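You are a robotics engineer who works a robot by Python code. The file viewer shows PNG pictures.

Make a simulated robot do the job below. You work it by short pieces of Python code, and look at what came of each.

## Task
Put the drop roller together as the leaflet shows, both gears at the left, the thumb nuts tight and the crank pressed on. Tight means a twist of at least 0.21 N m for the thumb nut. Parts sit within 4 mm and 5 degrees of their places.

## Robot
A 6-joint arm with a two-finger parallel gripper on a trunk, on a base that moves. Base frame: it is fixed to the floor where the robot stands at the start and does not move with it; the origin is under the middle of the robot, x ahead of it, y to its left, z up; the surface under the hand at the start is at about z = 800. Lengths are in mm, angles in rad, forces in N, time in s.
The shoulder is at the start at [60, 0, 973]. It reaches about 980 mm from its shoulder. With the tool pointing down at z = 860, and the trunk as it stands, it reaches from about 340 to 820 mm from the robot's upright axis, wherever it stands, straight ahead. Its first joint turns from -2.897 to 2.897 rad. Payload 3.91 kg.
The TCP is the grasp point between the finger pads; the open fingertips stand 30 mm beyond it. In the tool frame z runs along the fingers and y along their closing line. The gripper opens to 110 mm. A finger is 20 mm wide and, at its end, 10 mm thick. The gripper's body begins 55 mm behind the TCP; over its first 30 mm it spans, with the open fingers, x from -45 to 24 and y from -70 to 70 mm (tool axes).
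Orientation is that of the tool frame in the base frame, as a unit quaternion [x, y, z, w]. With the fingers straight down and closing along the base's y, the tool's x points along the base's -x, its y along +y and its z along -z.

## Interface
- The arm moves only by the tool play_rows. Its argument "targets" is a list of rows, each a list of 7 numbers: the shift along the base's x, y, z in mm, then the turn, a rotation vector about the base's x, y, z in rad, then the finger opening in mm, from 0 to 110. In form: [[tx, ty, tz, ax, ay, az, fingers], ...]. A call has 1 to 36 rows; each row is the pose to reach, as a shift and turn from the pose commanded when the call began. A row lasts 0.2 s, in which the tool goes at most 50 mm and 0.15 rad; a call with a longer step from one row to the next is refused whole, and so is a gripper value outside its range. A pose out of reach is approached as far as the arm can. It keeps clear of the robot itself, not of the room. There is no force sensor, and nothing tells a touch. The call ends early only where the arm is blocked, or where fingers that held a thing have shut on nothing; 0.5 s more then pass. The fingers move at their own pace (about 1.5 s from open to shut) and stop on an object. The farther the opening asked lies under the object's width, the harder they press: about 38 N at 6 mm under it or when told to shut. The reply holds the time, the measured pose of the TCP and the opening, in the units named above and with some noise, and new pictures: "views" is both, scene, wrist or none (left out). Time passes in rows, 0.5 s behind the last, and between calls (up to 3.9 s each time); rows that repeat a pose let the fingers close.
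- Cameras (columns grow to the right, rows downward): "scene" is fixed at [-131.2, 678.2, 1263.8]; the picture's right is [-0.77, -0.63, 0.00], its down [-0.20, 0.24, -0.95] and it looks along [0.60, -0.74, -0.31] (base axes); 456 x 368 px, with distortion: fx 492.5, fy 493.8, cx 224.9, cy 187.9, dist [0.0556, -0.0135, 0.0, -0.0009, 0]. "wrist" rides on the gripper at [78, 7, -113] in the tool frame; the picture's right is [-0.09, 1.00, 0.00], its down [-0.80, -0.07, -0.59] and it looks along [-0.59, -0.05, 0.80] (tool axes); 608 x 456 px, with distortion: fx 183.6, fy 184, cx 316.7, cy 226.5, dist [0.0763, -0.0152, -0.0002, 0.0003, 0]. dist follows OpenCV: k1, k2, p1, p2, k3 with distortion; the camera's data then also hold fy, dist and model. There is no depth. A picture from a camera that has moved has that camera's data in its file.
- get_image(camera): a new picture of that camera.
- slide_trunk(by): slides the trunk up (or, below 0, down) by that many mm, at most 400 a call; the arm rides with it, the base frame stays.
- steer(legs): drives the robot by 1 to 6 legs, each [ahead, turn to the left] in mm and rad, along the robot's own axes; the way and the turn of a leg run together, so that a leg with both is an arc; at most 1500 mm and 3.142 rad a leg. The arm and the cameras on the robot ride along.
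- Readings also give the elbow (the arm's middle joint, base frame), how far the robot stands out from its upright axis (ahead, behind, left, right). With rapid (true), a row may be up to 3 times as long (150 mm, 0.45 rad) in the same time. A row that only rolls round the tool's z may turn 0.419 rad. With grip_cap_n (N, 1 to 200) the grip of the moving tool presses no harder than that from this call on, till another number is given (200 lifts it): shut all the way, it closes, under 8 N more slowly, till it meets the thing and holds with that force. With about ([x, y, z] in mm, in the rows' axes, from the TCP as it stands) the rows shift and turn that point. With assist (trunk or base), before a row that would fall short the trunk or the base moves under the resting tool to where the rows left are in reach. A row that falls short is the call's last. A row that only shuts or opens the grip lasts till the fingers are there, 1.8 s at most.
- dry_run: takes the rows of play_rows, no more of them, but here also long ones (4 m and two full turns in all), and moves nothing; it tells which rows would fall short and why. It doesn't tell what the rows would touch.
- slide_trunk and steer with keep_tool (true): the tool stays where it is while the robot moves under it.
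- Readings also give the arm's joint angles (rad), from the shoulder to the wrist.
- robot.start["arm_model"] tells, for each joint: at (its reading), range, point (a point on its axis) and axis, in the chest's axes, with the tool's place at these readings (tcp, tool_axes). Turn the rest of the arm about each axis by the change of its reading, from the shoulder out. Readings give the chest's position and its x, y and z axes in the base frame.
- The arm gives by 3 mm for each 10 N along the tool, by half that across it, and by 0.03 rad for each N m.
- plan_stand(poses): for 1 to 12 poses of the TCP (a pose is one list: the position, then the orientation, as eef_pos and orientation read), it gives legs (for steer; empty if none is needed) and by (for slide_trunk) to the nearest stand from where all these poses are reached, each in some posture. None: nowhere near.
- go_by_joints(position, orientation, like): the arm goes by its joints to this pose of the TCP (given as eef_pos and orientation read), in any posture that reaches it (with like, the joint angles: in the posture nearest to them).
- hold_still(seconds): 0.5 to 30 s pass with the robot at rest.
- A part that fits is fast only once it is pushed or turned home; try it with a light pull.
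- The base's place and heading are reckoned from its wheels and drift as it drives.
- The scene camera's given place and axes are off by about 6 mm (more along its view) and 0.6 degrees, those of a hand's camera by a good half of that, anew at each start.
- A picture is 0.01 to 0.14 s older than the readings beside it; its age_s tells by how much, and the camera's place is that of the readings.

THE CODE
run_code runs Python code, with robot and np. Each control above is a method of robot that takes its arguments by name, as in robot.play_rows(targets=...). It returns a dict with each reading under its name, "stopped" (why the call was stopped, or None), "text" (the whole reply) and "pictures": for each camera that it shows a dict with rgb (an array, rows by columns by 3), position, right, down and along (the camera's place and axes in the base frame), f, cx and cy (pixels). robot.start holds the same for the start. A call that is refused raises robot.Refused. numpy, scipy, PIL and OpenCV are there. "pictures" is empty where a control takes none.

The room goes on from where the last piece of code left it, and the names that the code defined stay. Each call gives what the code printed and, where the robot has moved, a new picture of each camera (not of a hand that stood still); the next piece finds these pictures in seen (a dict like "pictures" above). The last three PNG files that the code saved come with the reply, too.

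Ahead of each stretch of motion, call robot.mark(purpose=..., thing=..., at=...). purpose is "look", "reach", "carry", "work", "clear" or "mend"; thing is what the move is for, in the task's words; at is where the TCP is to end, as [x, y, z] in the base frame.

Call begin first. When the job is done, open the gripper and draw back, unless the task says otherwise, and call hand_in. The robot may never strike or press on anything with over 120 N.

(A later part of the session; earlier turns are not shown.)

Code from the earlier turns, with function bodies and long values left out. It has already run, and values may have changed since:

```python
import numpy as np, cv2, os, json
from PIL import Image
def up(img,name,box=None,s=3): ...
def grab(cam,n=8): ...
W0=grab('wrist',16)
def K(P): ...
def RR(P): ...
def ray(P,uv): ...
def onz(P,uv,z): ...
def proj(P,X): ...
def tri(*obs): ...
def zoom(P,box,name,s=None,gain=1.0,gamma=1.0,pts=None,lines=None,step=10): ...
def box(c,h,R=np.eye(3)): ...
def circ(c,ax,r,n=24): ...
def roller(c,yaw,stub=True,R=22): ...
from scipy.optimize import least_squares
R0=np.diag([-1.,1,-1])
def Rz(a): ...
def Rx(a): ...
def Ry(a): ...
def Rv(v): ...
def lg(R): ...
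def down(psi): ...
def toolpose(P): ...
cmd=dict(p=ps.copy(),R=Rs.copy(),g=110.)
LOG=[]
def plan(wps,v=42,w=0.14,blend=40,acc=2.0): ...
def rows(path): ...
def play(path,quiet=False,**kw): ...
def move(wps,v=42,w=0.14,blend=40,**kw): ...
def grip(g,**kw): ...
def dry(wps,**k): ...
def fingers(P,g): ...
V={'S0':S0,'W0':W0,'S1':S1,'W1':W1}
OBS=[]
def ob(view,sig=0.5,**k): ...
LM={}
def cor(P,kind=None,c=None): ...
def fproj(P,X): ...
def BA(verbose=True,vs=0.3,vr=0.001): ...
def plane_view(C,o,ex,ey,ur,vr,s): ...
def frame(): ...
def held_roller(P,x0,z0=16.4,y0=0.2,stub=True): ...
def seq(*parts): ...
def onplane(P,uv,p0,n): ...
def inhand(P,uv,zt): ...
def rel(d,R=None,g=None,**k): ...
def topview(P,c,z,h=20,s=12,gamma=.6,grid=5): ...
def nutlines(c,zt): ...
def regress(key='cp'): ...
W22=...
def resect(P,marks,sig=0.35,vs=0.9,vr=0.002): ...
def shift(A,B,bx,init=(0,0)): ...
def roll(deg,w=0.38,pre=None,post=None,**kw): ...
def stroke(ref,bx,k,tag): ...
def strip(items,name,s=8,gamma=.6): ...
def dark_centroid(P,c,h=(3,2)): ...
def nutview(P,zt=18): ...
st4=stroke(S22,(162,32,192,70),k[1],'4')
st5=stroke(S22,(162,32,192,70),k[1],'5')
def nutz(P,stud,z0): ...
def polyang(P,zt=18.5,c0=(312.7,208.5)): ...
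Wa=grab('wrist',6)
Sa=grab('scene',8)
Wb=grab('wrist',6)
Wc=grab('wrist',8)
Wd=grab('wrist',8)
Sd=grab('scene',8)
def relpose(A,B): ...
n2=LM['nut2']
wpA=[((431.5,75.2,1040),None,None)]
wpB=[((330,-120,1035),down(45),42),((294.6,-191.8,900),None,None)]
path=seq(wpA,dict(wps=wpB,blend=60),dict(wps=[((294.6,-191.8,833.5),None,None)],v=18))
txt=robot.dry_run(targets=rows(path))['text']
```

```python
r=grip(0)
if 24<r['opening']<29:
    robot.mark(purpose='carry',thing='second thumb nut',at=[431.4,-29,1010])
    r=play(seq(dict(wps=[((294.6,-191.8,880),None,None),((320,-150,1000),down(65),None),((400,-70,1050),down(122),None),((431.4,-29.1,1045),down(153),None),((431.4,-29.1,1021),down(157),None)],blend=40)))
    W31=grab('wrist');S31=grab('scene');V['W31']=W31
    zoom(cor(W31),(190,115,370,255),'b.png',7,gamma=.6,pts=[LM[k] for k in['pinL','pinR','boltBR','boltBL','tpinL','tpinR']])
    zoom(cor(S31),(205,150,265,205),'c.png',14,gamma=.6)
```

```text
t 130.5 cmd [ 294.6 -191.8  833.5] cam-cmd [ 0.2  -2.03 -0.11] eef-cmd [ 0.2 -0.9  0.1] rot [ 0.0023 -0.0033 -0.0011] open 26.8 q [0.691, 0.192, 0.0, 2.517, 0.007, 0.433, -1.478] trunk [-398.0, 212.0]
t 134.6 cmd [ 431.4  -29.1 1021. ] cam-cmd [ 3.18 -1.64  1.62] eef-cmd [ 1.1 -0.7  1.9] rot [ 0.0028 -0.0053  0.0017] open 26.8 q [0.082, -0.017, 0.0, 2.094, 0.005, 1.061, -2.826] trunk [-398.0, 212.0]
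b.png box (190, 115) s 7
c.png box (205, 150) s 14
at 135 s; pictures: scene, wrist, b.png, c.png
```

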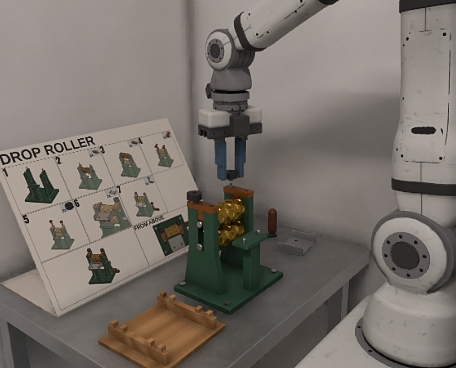

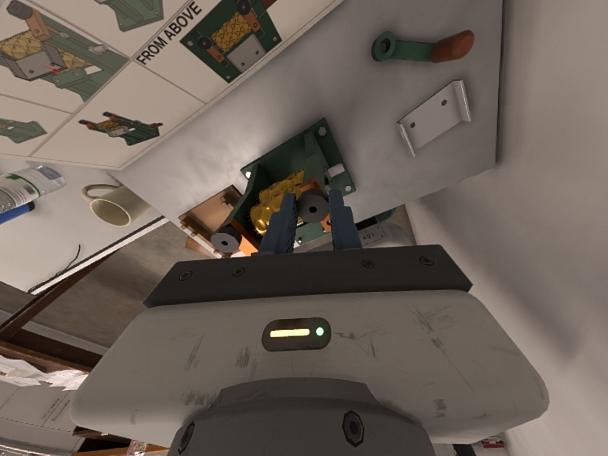

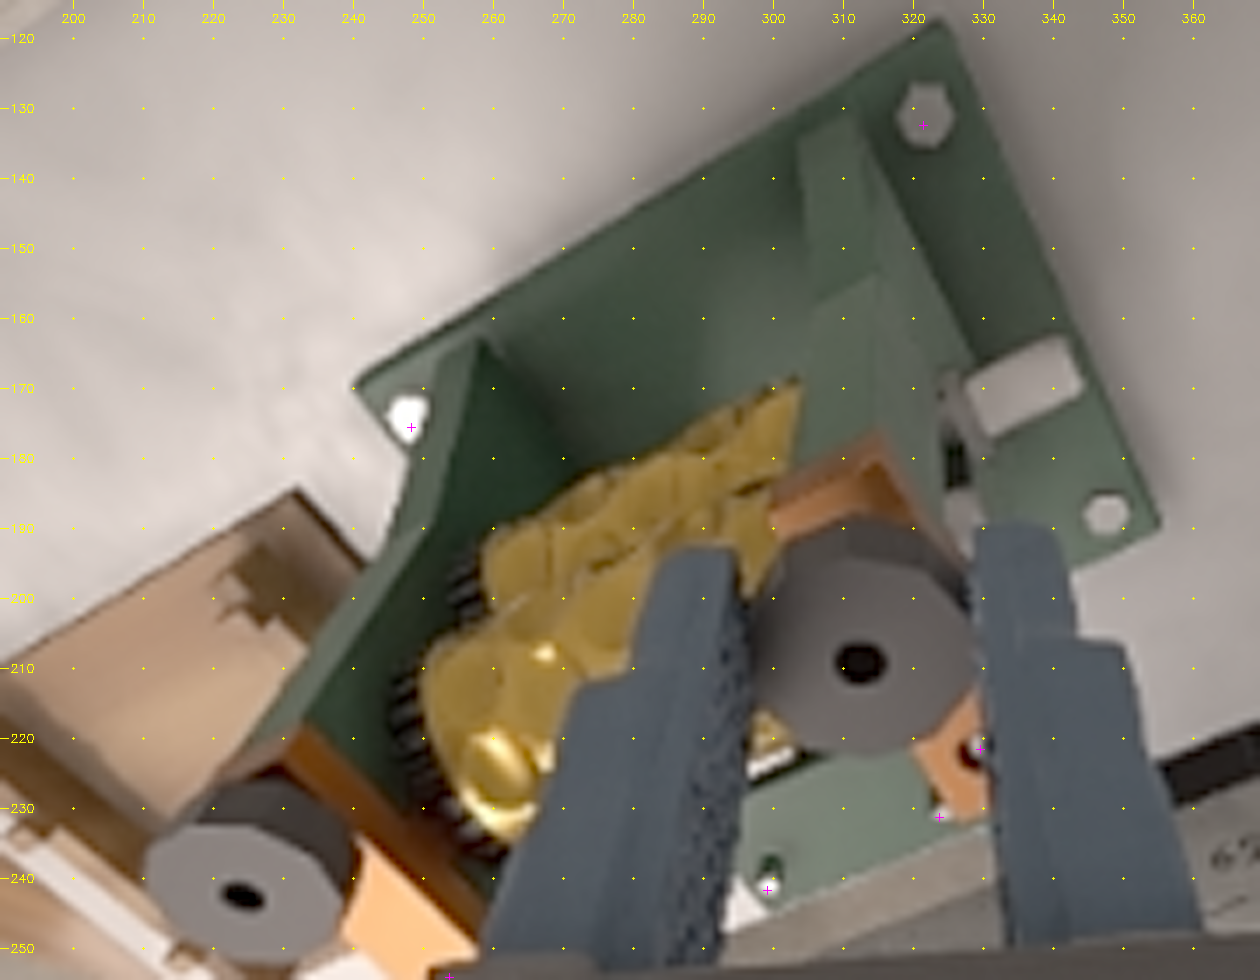

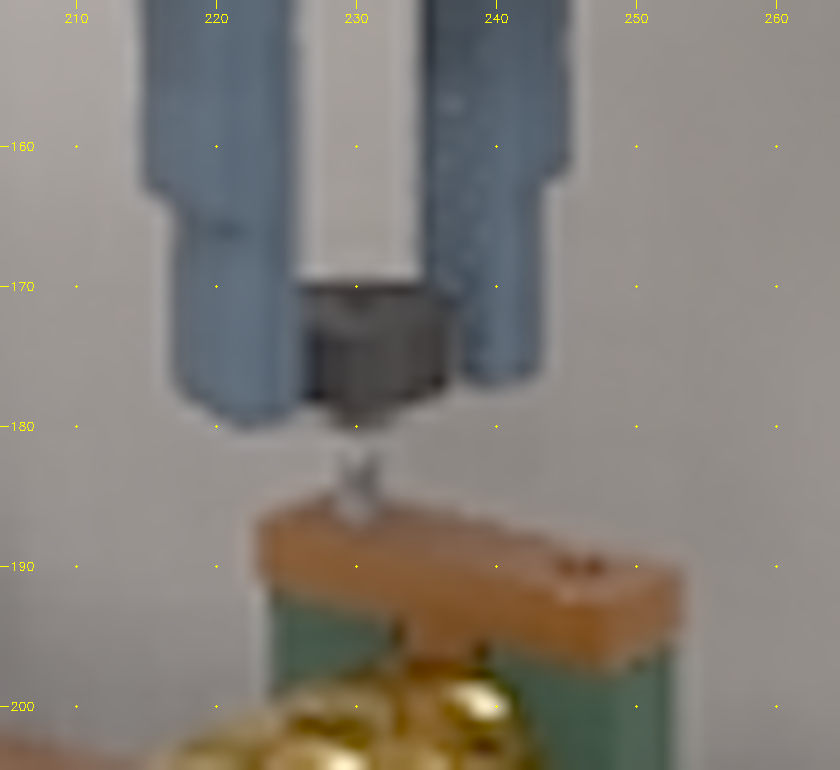

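```python
LM['nutL']=np.array([432.1,75.5,989.5])
mk=dict(boltBL=(247.8,174.5),boltBR=(321.8,131),boltFR=(347.6,188),nutL=(224.2,242.5),tpinL=(299.3,241.1),pinR=(329.6,221.3))
Q=resect(W31,mk);X,t=inhand(Q,(312.5,209.3),18.7);print(toolpose(Q)[0],X,t)
print(tri((cor(Q),(312.5,209.3)),(cor(S31),(230.1,171))))
d=(LM['studR']-X)[:2];print(d)
if np.abs(d).max()<1.5:
    d=d*0.7
    r=move([((cmd['p'][0]+d[0],cmd['p'][1]+d[1],1019),None,None),((cmd['p'][0]+d[0],cmd['p'][1]+d[1],1009),None,None)],v=3,blend=1)
    W32=grab('wrist');S32=grab('scene')
    wj=np.array([434,11,1227.]);k2=(proj(cor(S31),wj-[0,0,1])-proj(cor(S31),wj))[0][1];bx2=(205,26,228,62)
    print(shift(S31,S32,bx2)[1]/k2,nutz(S32,'studR',994))
    zoom(cor(W32),(280,175,350,235),'a.png',10,gamma=.6)
    zoom(cor(S32),(205,150,265,205),'c.png',14,gamma=.6)
```

```text
res [ 0.4  0.2 -0.2  0.3 -0.   0.  -0.1  0.3 -0.2 -0.1  0.2 -0.6] d [-1.241e-01  3.995e-01  7.594e-01  2.400e-03 -1.000e-04  1.300e-03]
[ 433.7197528   -30.14552216 1022.42770309] [ 432.45559033  -29.45192149 1003.72615321] [-1.4612424  -0.04390093 18.7       ]
(array([ 432.6,  -29.4, 1003.8]), [0.1, 0.1])
[-0.47045046  0.72203395]
t 136.3 cmd [ 431.1  -28.6 1009. ] cam-cmd [2.37 0.91 2.57] eef-cmd [ 2.2 -0.3  3.8] rot [-0.0018 -0.0006  0.002 ] open 26.8 q [0.077, -0.009, 0.0, 2.112, -0.002, 1.035, -2.815] trunk [-398.0, 212.0]
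10.379112047563357 [430.1 -30.4 995.1]
a.png box (280, 175) s 10
c.png box (205, 150) s 14
at 136 s; pictures: scene, wrist, a.png, c.png
```

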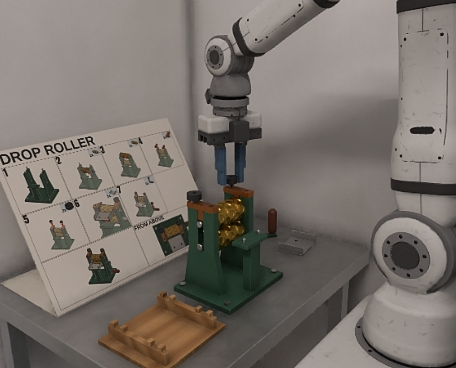

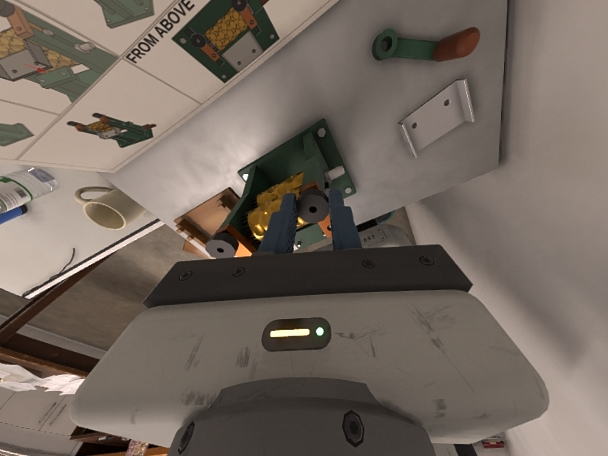

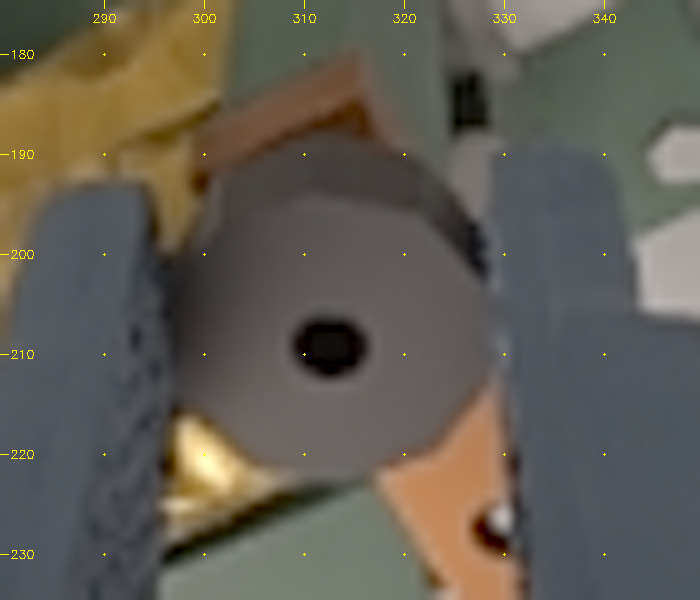

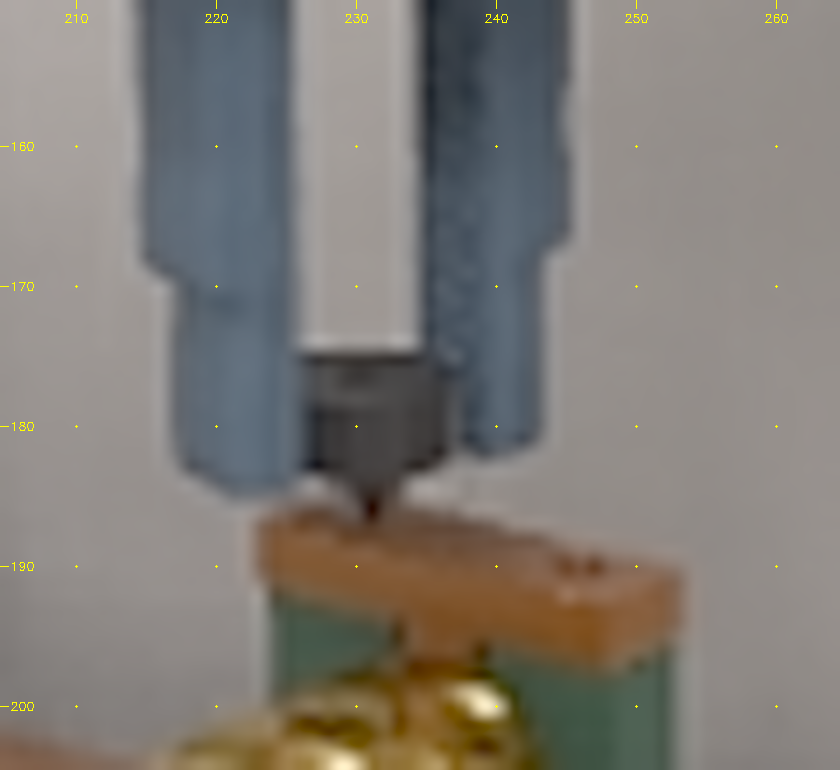

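```python
robot.mark(purpose='work',thing='second thumb nut',at=[431.1,-28.6,1009])
r=roll(-324)
W33=grab('wrist');S33=grab('scene')
print(shift(S31,S33,bx2)[1]/k2,polyang(W33))
strip([(S32,(212,160,250,200)),(S33,(212,160,250,200))],'b.png',16)
```

```text
t 140.0 cmd [ 431.1  -28.6 1009. ] cam-cmd [ 2.87 -0.56  3.3 ] eef-cmd [ 0.6 -0.2  2.7] rot [-0.0009 -0.0036  0.0049] open 26.8 q [0.077, -0.007, 0.0, 2.114, 0.0, 1.03, 2.833] None
11.295873905545498 (np.float64(0.0), 0.046)
at 140 s; pictures: scene, wrist, b.png
```

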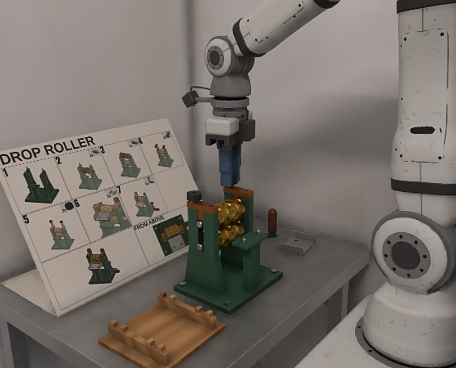

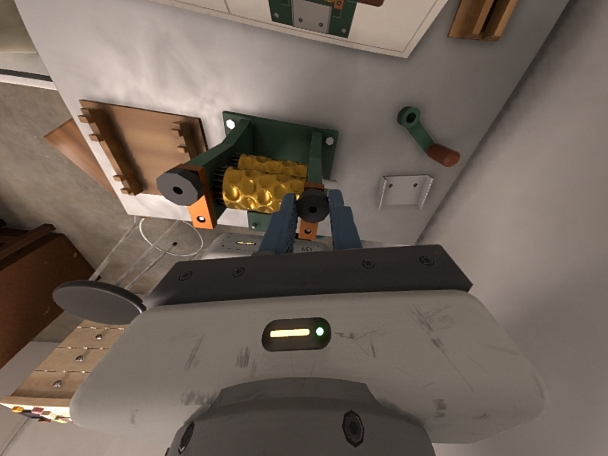

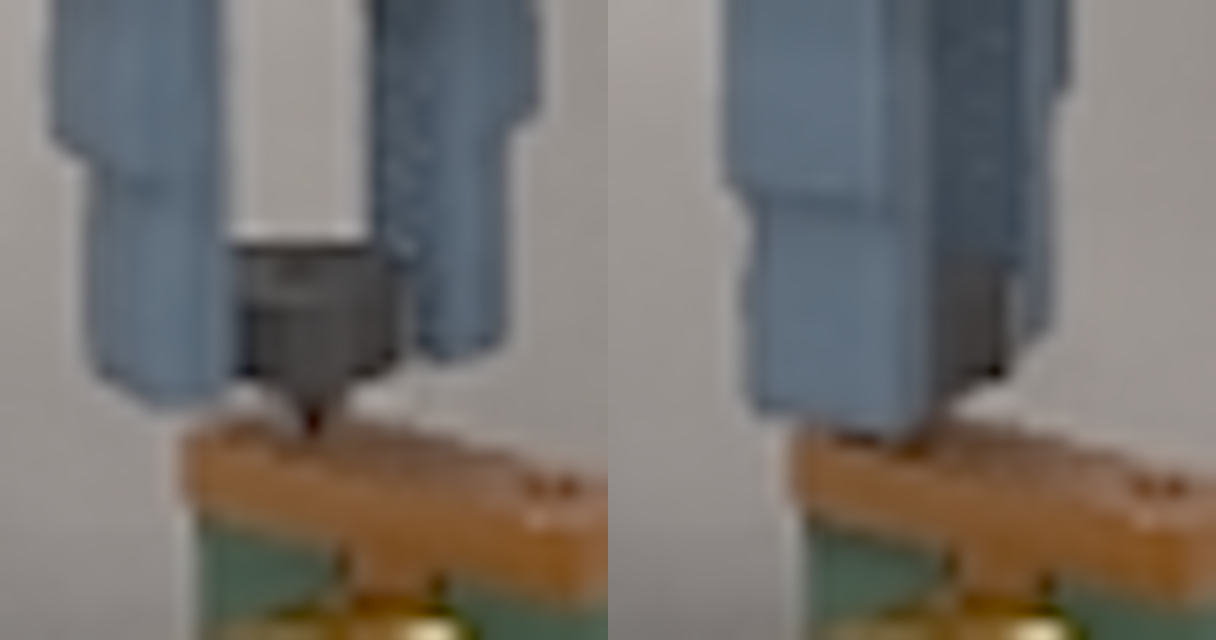

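```python
def lag(r):
    q=r['joint angles'];psi=lg(r['cR']@R0.T)[2];return round((-(q[0]+q[6])-psi+np.pi)%(2*np.pi)-np.pi,4)
print([lag(r) for r in LOG[-22:]])
sts=[]
for i in(2,3,4):
    s=stroke(S31,bx2,k2,str(i));sts.append(s);print('lag',lag(s[4]),polyang(s[2]))
    if lag(s[4])>0.009:break
strip([(s[1],(215,165,247,197)) for s in sts],'b.png',13)
```

```text
[np.float64(0.001), np.float64(-0.002), np.float64(-0.002), np.float64(0.0039), np.float64(0.005), np.float64(-0.0041), np.float64(0.002), np.float64(-0.0021), np.float64(-0.001), np.float64(-0.0051), np.float64(0.002), np.float64(0.0089), np.float64(0.0), np.float64(0.0105), np.float64(0.0191), np.float64(0.0001), np.float64(0.0001), np.float64(0.0036), np.float64(0.0016), np.float64(0.0038), np.float64(-0.0022), np.float64(0.0047)]
t 144.1 cmd [ 431.1  -28.6 1009. ] cam-cmd [0.98 0.96 1.19] eef-cmd [-1.   2.2 -1.1] rot [-0.0038  0.0023  0.0068] open 35.8 q [0.073, -0.005, 0.0, 2.119, -0.005, 1.03, -2.813] None
t 148.5 cmd [ 431.1  -28.6 1009. ] cam-cmd [ 0.04  0.07 -1.28] eef-cmd [-0.5 -0.5 -0.1] rot [-0.0046  0.0013 -0.002 ] open 26.4 q [0.075, -0.007, 0.0, 2.122, -0.007, 1.026, 2.847] None
2 free 12.974704235171764 after turn 14.034761019445963
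lag -0.0073 (np.float64(0.0), 0.064)
t 152.6 cmd [ 431.1  -28.6 1009. ] cam-cmd [2.01 0.96 0.23] eef-cmd [-0.4  0.3  0.8] rot [-0.0037 -0.0016  0.0039] open 36.2 q [0.075, -0.007, 0.0, 2.119, -0.003, 1.028, -2.817] None
t 157.0 cmd [ 431.1  -28.6 1009. ] cam-cmd [ 1.19 -0.57  0.88] eef-cmd [ 0.7 -1.1  0.7] rot [ 0.0029  0.0018 -0.0011] open 25.1 q [0.08, -0.005, 0.0, 2.119, 0.003, 1.028, 2.834] None
3 free 13.373650336780333 after turn 13.683037109456368
lag 0.0007 (np.float64(2.0), 0.055)
t 161.0 cmd [ 431.1  -28.6 1009. ] cam-cmd [ 0.23 -0.17  0.93] eef-cmd [-0.2  0.4  0.9] rot [-0.0022 -0.0008  0.0039] open 36.3 q [0.075, -0.007, 0.0, 2.119, -0.002, 1.03, -2.819] None
t 165.4 cmd [ 431.1  -28.6 1009. ] cam-cmd [-0.26 -0.22 -0.71] eef-cmd [ 0.1 -1.2 -0.6] rot [-0.0028 -0.0001  0.0016] open 25.6 q [0.077, -0.005, 0.0, 2.121, -0.003, 1.026, 2.84] None
4 free 12.823267551704022 after turn 13.974512016345894
lag -0.0023 (np.float64(3.0), 0.074)
at 165 s; pictures: scene, wrist, b.png
```

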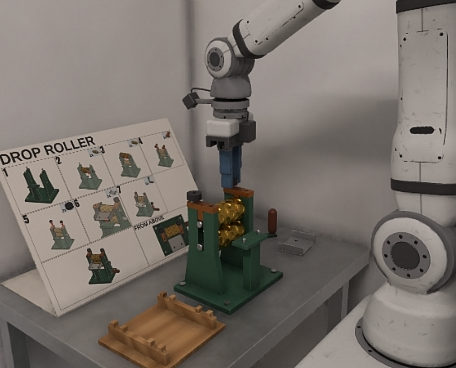

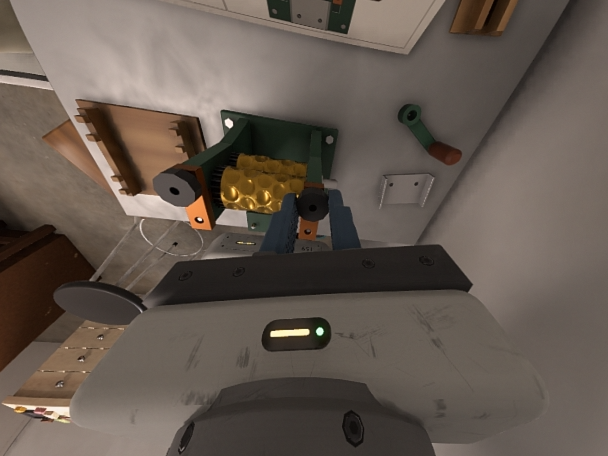

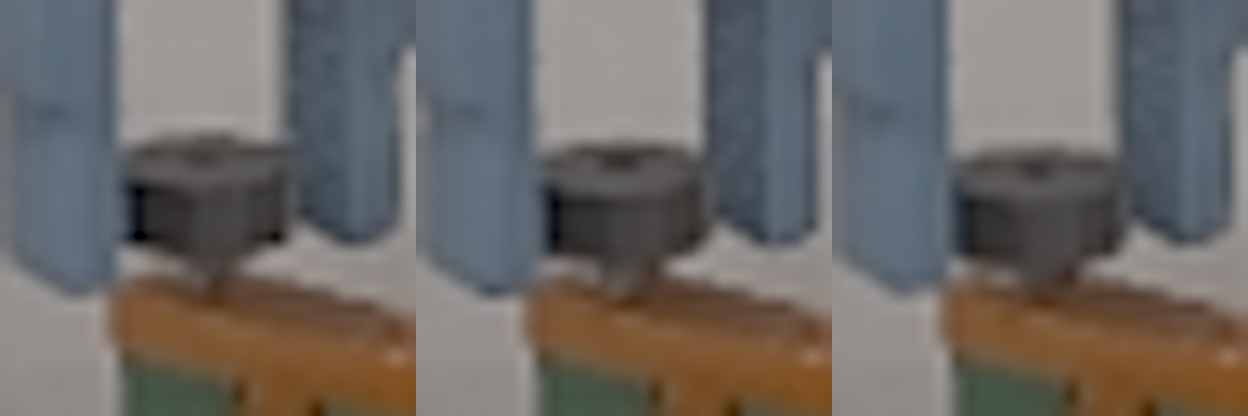

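```python
r=roll(324,pre=36,w=0.41)
Wa=grab('wrist',6);Sa=grab('scene',8);print(polyang(Wa))
for i,a in enumerate((-162,-90,-72)):
    r=roll(a,w=0.3,pre=0 if i==0 else None)
    Wb=grab('wrist',8);print('lag',lag(r),polyang(Wb))
    if lag(r)>0.012:break
Image.fromarray(np.hstack([nutview(P) for P in(Wa,Wb)])).save('a.png')
strip([(sts[-1][1],(215,165,247,197)),(Sa,(215,165,247,197))],'b.png',13)
```

```text
t 169.7 cmd [ 431.1  -28.6 1009. ] cam-cmd [ 2.78 -0.21  0.59] eef-cmd [ 0.2 -0.9 -0.4] rot [0.0015 0.0038 0.0048] open 35.8 q [0.08, -0.002, 0.0, 2.115, 0.002, 1.033, -2.824] None
(np.float64(4.0), 0.051)
t 173.0 cmd [ 431.1  -28.6 1009. ] cam-cmd [-0.8  -0.85  0.14] eef-cmd [-0.2 -0.7  0.1] rot [ 0.0008 -0.0049  0.0064] open 26.8 q [0.079, -0.009, 0.0, 2.121, 0.0, 1.026, 0.003] None
lag 0.0053 (np.float64(3.0), 0.047)
t 174.8 cmd [ 431.1  -28.6 1009. ] cam-cmd [ 1.06 -0.17  1.01] eef-cmd [ 0.1 -0.4  0.1] rot [-0.0011  0.0036  0.0074] open 26.8 q [0.077, -0.003, 0.0, 2.115, 0.0, 1.031, 1.574] None
lag 0.0071 (np.float64(-6.0), 0.126)
t 176.4 cmd [ 431.1  -28.6 1009. ] cam-cmd [1.24 0.58 1.22] eef-cmd [-0.2 -0.7 -0.1] rot [-0.0008 -0.0021  0.0175] open 26.5 q [0.077, -0.009, 0.0, 2.121, 0.0, 1.025, 2.822] None
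lag 0.0157 (np.float64(-8.0), 0.06)
[312.3 208. ] [ 0.21 -0.02 18.  ]
[312.4  207.22] [ 0.93  0.14 18.  ]
at 176 s; pictures: scene, wrist, a.png, b.png
```

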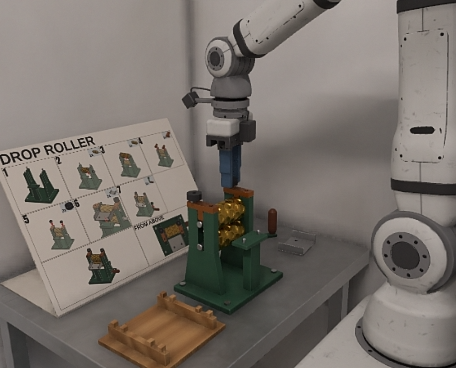

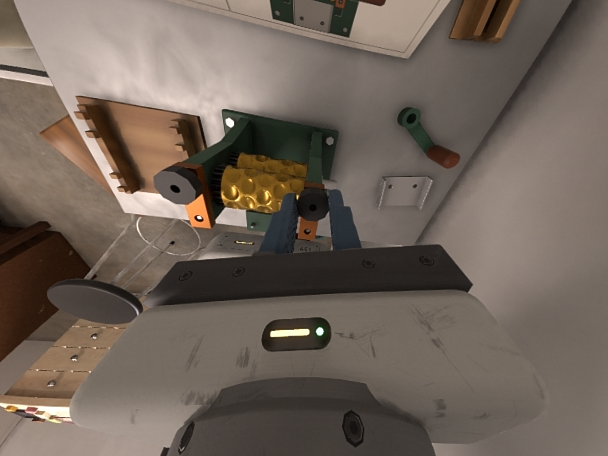

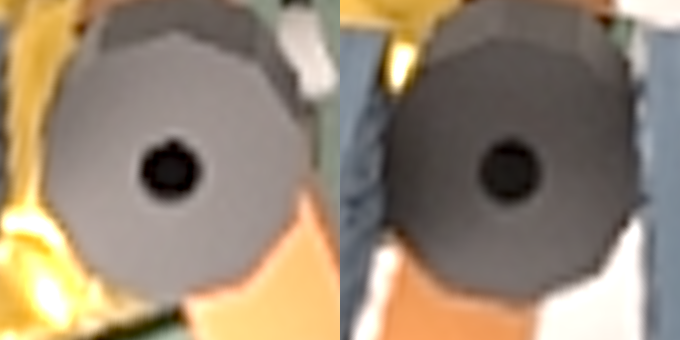

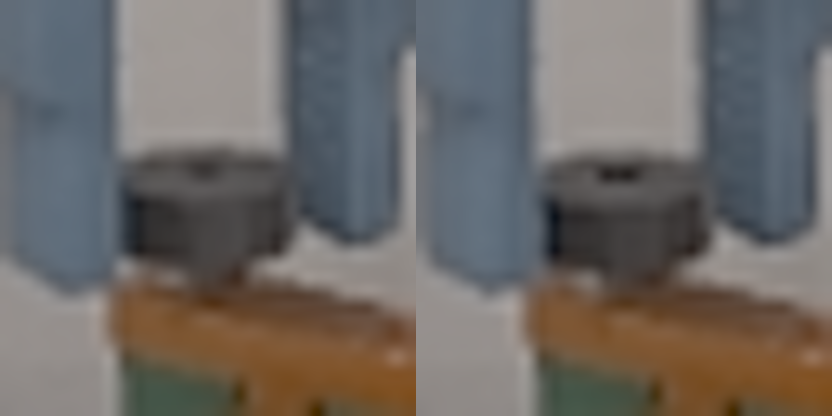

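```python
robot.mark(purpose='clear',thing='second thumb nut',at=[431.1,-28.6,1040])
r=grip(40)
Wd2=grab('wrist',8);Sd2=grab('scene',8);V['W34']=Wd2
print('spring back',relpose(Wb,Wd2),nutz(Sd2,'studR',989.5),lag(r))
zoom(Sd2,(175,160,265,225),'c.png',12,gamma=.6)
zoom(cor(Wd2),(365,95,470,220),'a.png',8,gamma=.6,pts=[LM[k] for k in['hub','trayholeR','trayholeL','tLfar','tLnear','tRfar','tRnear']])
```

```text
t 177.1 cmd [ 431.1  -28.6 1009. ] cam-cmd [0.24 1.04 0.09] eef-cmd [0.5 0.9 0.3] rot [-0.0017 -0.0039 -0.0013] open 40.1 q [0.077, -0.009, 0.0, 2.122, 0.0, 1.025, 2.841] trunk [-398.0, 212.0]
spring back [-0.5537  0.4571 -0.3202  0.0007  0.0008 -0.019 ] [430.5 -30.1 990. ] -0.0033
c.png box (175, 160) s 12
a.png box (365, 95) s 8
at 177 s; pictures: scene, wrist, c.png, a.png
```

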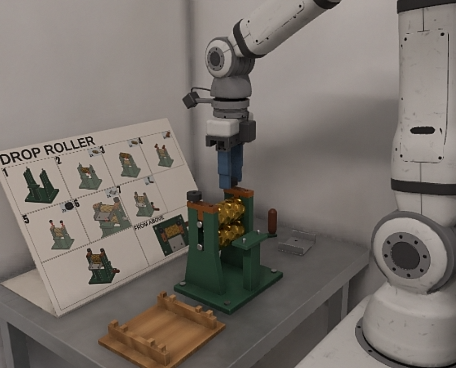

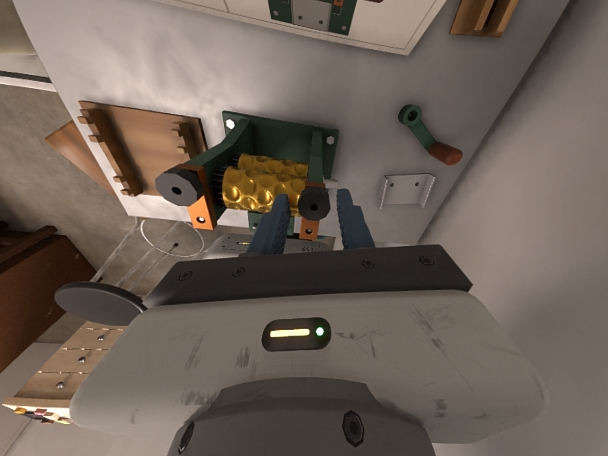

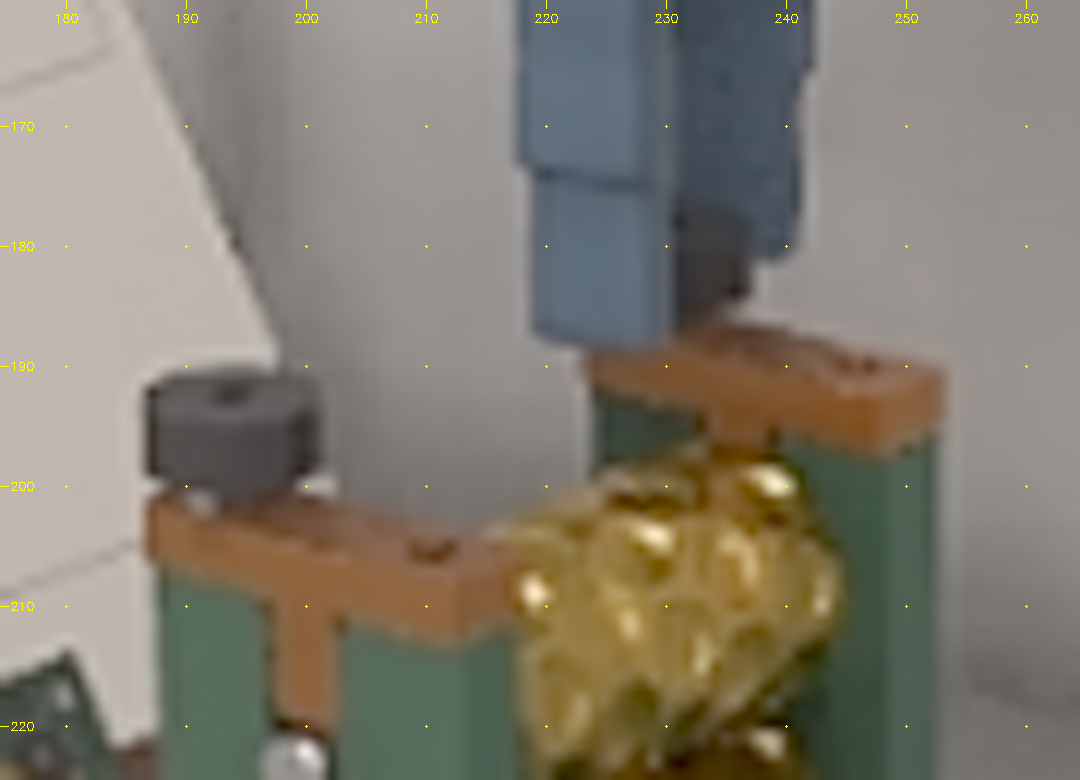

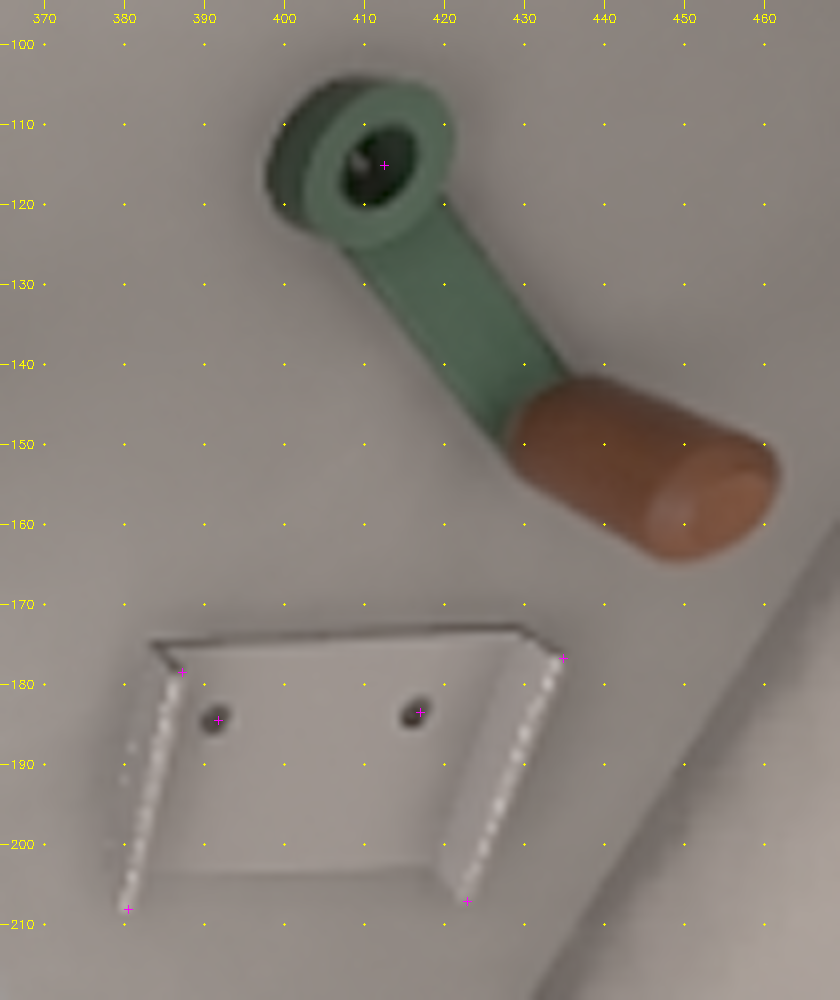

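```python
r=move([((431.1,-28.6,1040),None,None)])
robot.mark(purpose='reach',thing='tray',at=[379.3,-199.2,834])
r=play(seq(dict(wps=[((382,-195,1030),down(-171.1),92),((379.3,-199.2,890),None,None)],blend=90),dict(wps=[((379.3,-199.2,834),None,None)],v=18)))
W35=grab('wrist');S35=grab('scene');V['W35']=W35
zoom(cor(W35),(235,140,395,260),'a.png',8,gamma=.6,pts=[LM[k] for k in['trayholeR','trayholeL','tLfar','tLnear','tRfar','tRnear']])
zoom(cor(W35),(215,20,395,150),'b.png',7,gamma=.6,pts=[LM['hub']])
zoom(S35,(175,160,265,225),'c.png',12,gamma=.6)
```

```text
t 178.0 cmd [ 431.1  -28.6 1040. ] cam-cmd [ 0.83 -0.39 -0.13] eef-cmd [-0.2 -0.8  2.2] rot [-0.0009 -0.0041 -0.0011] open 40.1 q [0.079, -0.04, 0.0, 2.065, 0.0, 1.112, 2.84] trunk [-398.0, 212.0]
t 181.5 cmd [ 379.3 -199.2  834. ] cam-cmd [1.38 0.98 0.21] eef-cmd [ 1.1 -0.3  0.5] rot [0.001  0.0006 0.0028] open 92.0 q [0.557, 0.316, 0.0, 2.307, 0.0, 0.52, 2.428] trunk [-398.0, 212.0]
a.png box (235, 140) s 8
b.png box (215, 20) s 7
c.png box (175, 160) s 12
at 182 s; pictures: scene, wrist, a.png, b.png, c.png
```

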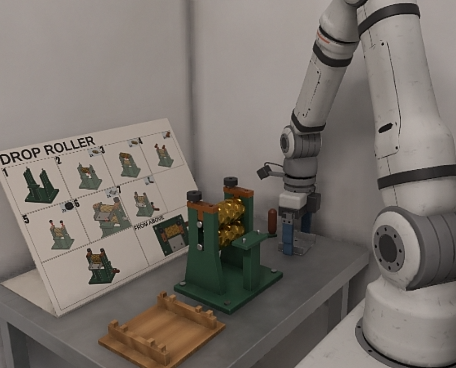

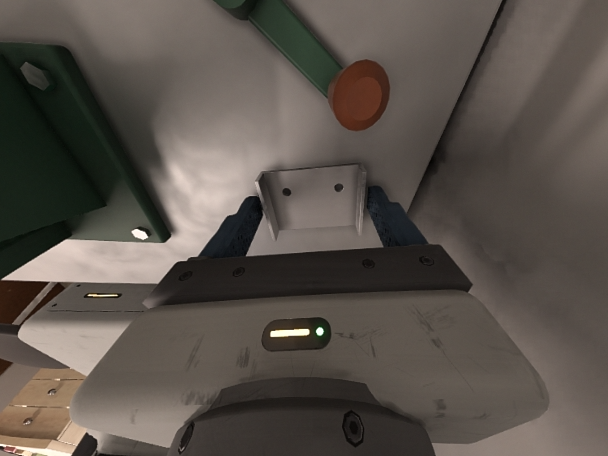

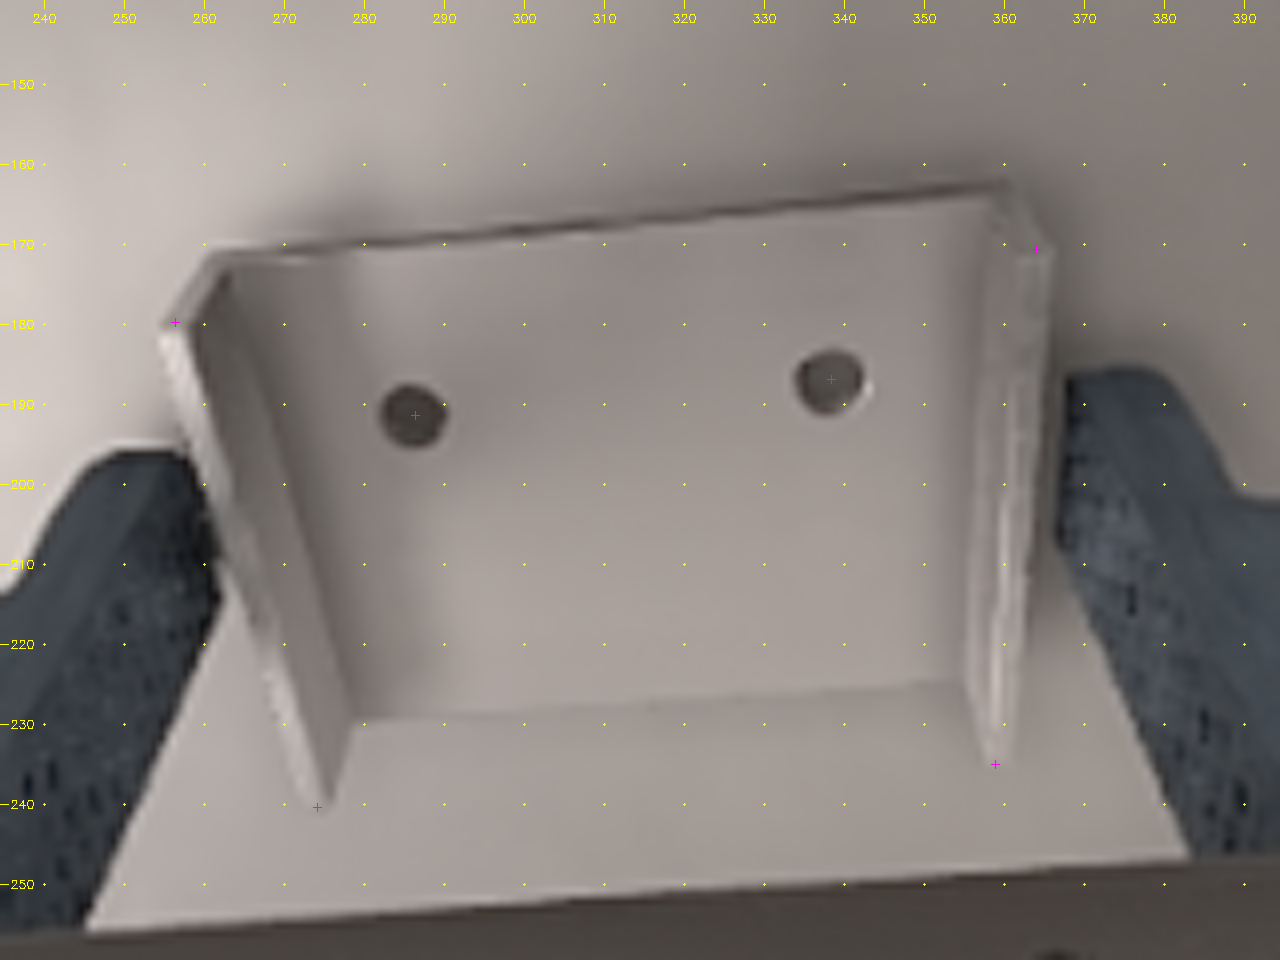

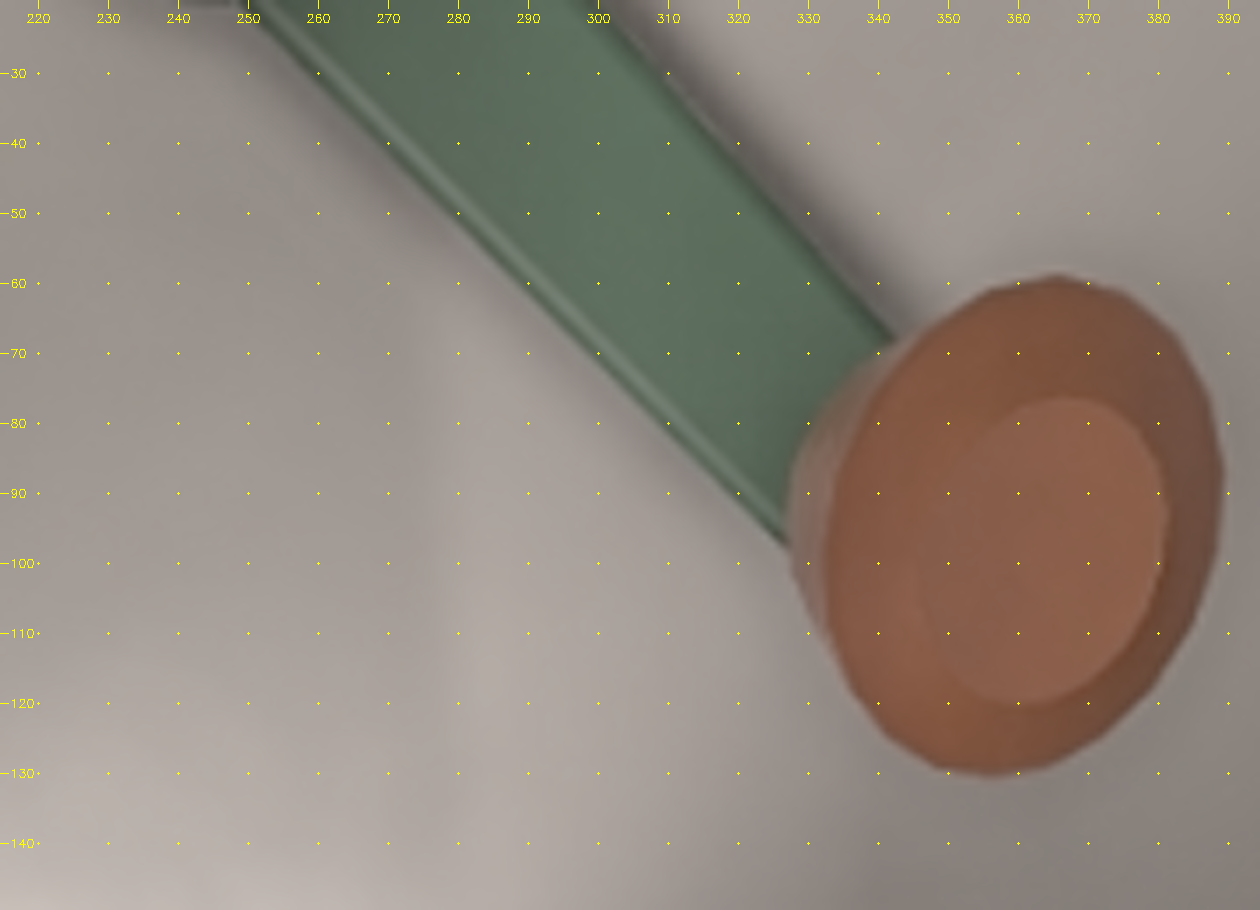

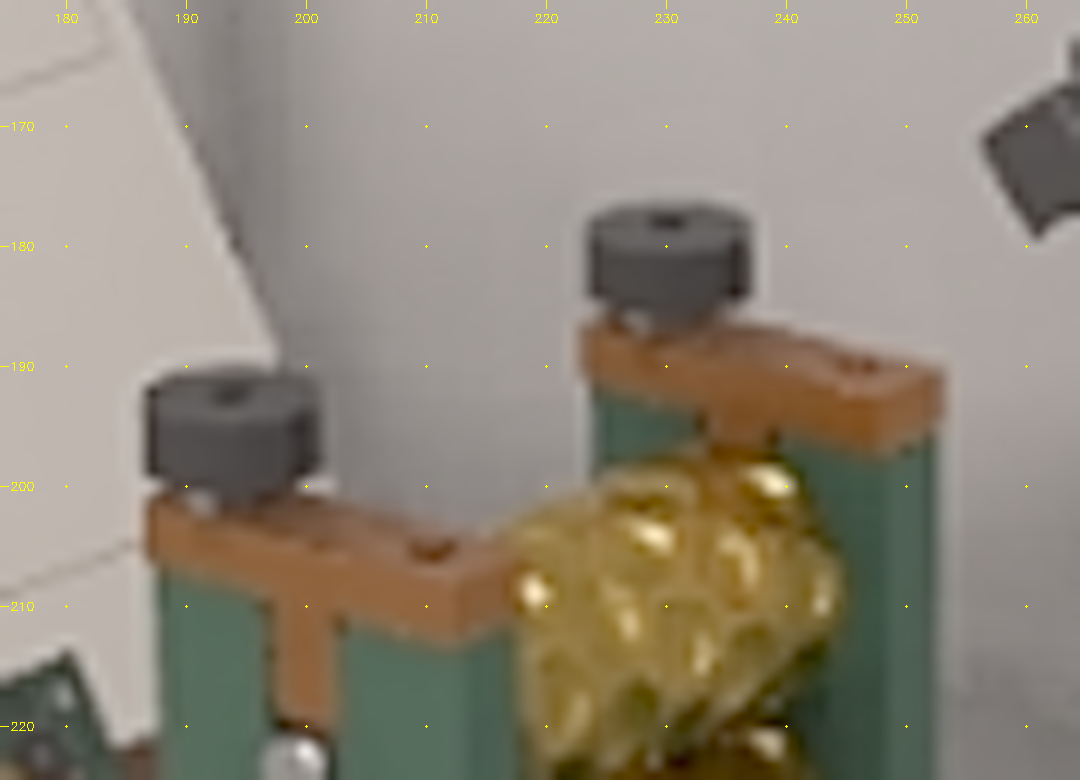

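```python
ob('W35',trayholeL=(286.2,191.5),trayholeR=(338.2,187.2),handle=(363.4,98.2),boltFR=(140,233),boltBR=(35,75.5))
OBS[:]=[o for o in OBS if not(o[0]=='W35' and o[1].startswith('bolt'))]
ob('W34',hub=(411.8,115.3),handle=(455.5,158),trayholeL=(391.3,184.5),trayholeR=(416.5,183.6))
ob('W22',handle=(577.5,63.3));ob('S0',handle=(272,208.8))
a,ta=inhand(W35,(286.2,191.5),31.7);b,tb=inhand(W35,(338.2,187.2),31.7);print(ta,tb,np.linalg.norm(a-b))
r=grip(0)
if 75<r['opening']<83:
    robot.mark(purpose='carry',thing='tray',at=[355.5,23.2,940])
    r=play(seq(dict(wps=[((379.3,-199.2,885),None,None),((335,-130,980),down(-100),None),((325,0,990),down(-15),None),((340,23.1,978),down(0),None),((355.3,23.1,970),None,None),((355.3,23.1,955),None,None)],blend=30)))
    W36=grab('wrist');S36=grab('scene');V['W36']=W36
    zoom(cor(W36),(235,120,395,255),'a.png',8,gamma=.6,pts=[LM[k] for k in['tpinL','tpinR','boltFR','boltFL','cornFL','cornFR']])
    zoom(cor(S36),(205,190,290,260),'c.png',12,gamma=.6)
```

```text
[ 10.1051181  -21.49773957  31.7       ] [10.03633267 22.52467657 31.7       ] 44.02246988192238
t 182.9 cmd [ 379.3 -199.2  834. ] cam-cmd [1.65 0.97 0.54] eef-cmd [ 1.4 -0.3  0.8] rot [0.001  0.0009 0.0029] open 79.3 q [0.557, 0.316, 0.0, 2.307, 0.0, 0.522, 2.428] trunk [-398.0, 212.0]
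t 188.5 cmd [355.3  23.1 955. ] cam-cmd [-0.44 -0.12 -1.56] eef-cmd [ 0.2 -0.4 -1.6] rot [0.0019 0.0002 0.0019] open 79.3 q [-0.077, -0.112, 0.0, 2.402, 0.0, 0.85, 0.077] trunk [-398.0, 212.0]
a.png box (235, 120) s 8
c.png box (205, 190) s 12
at 189 s; pictures: scene, wrist, a.png, c.png
```

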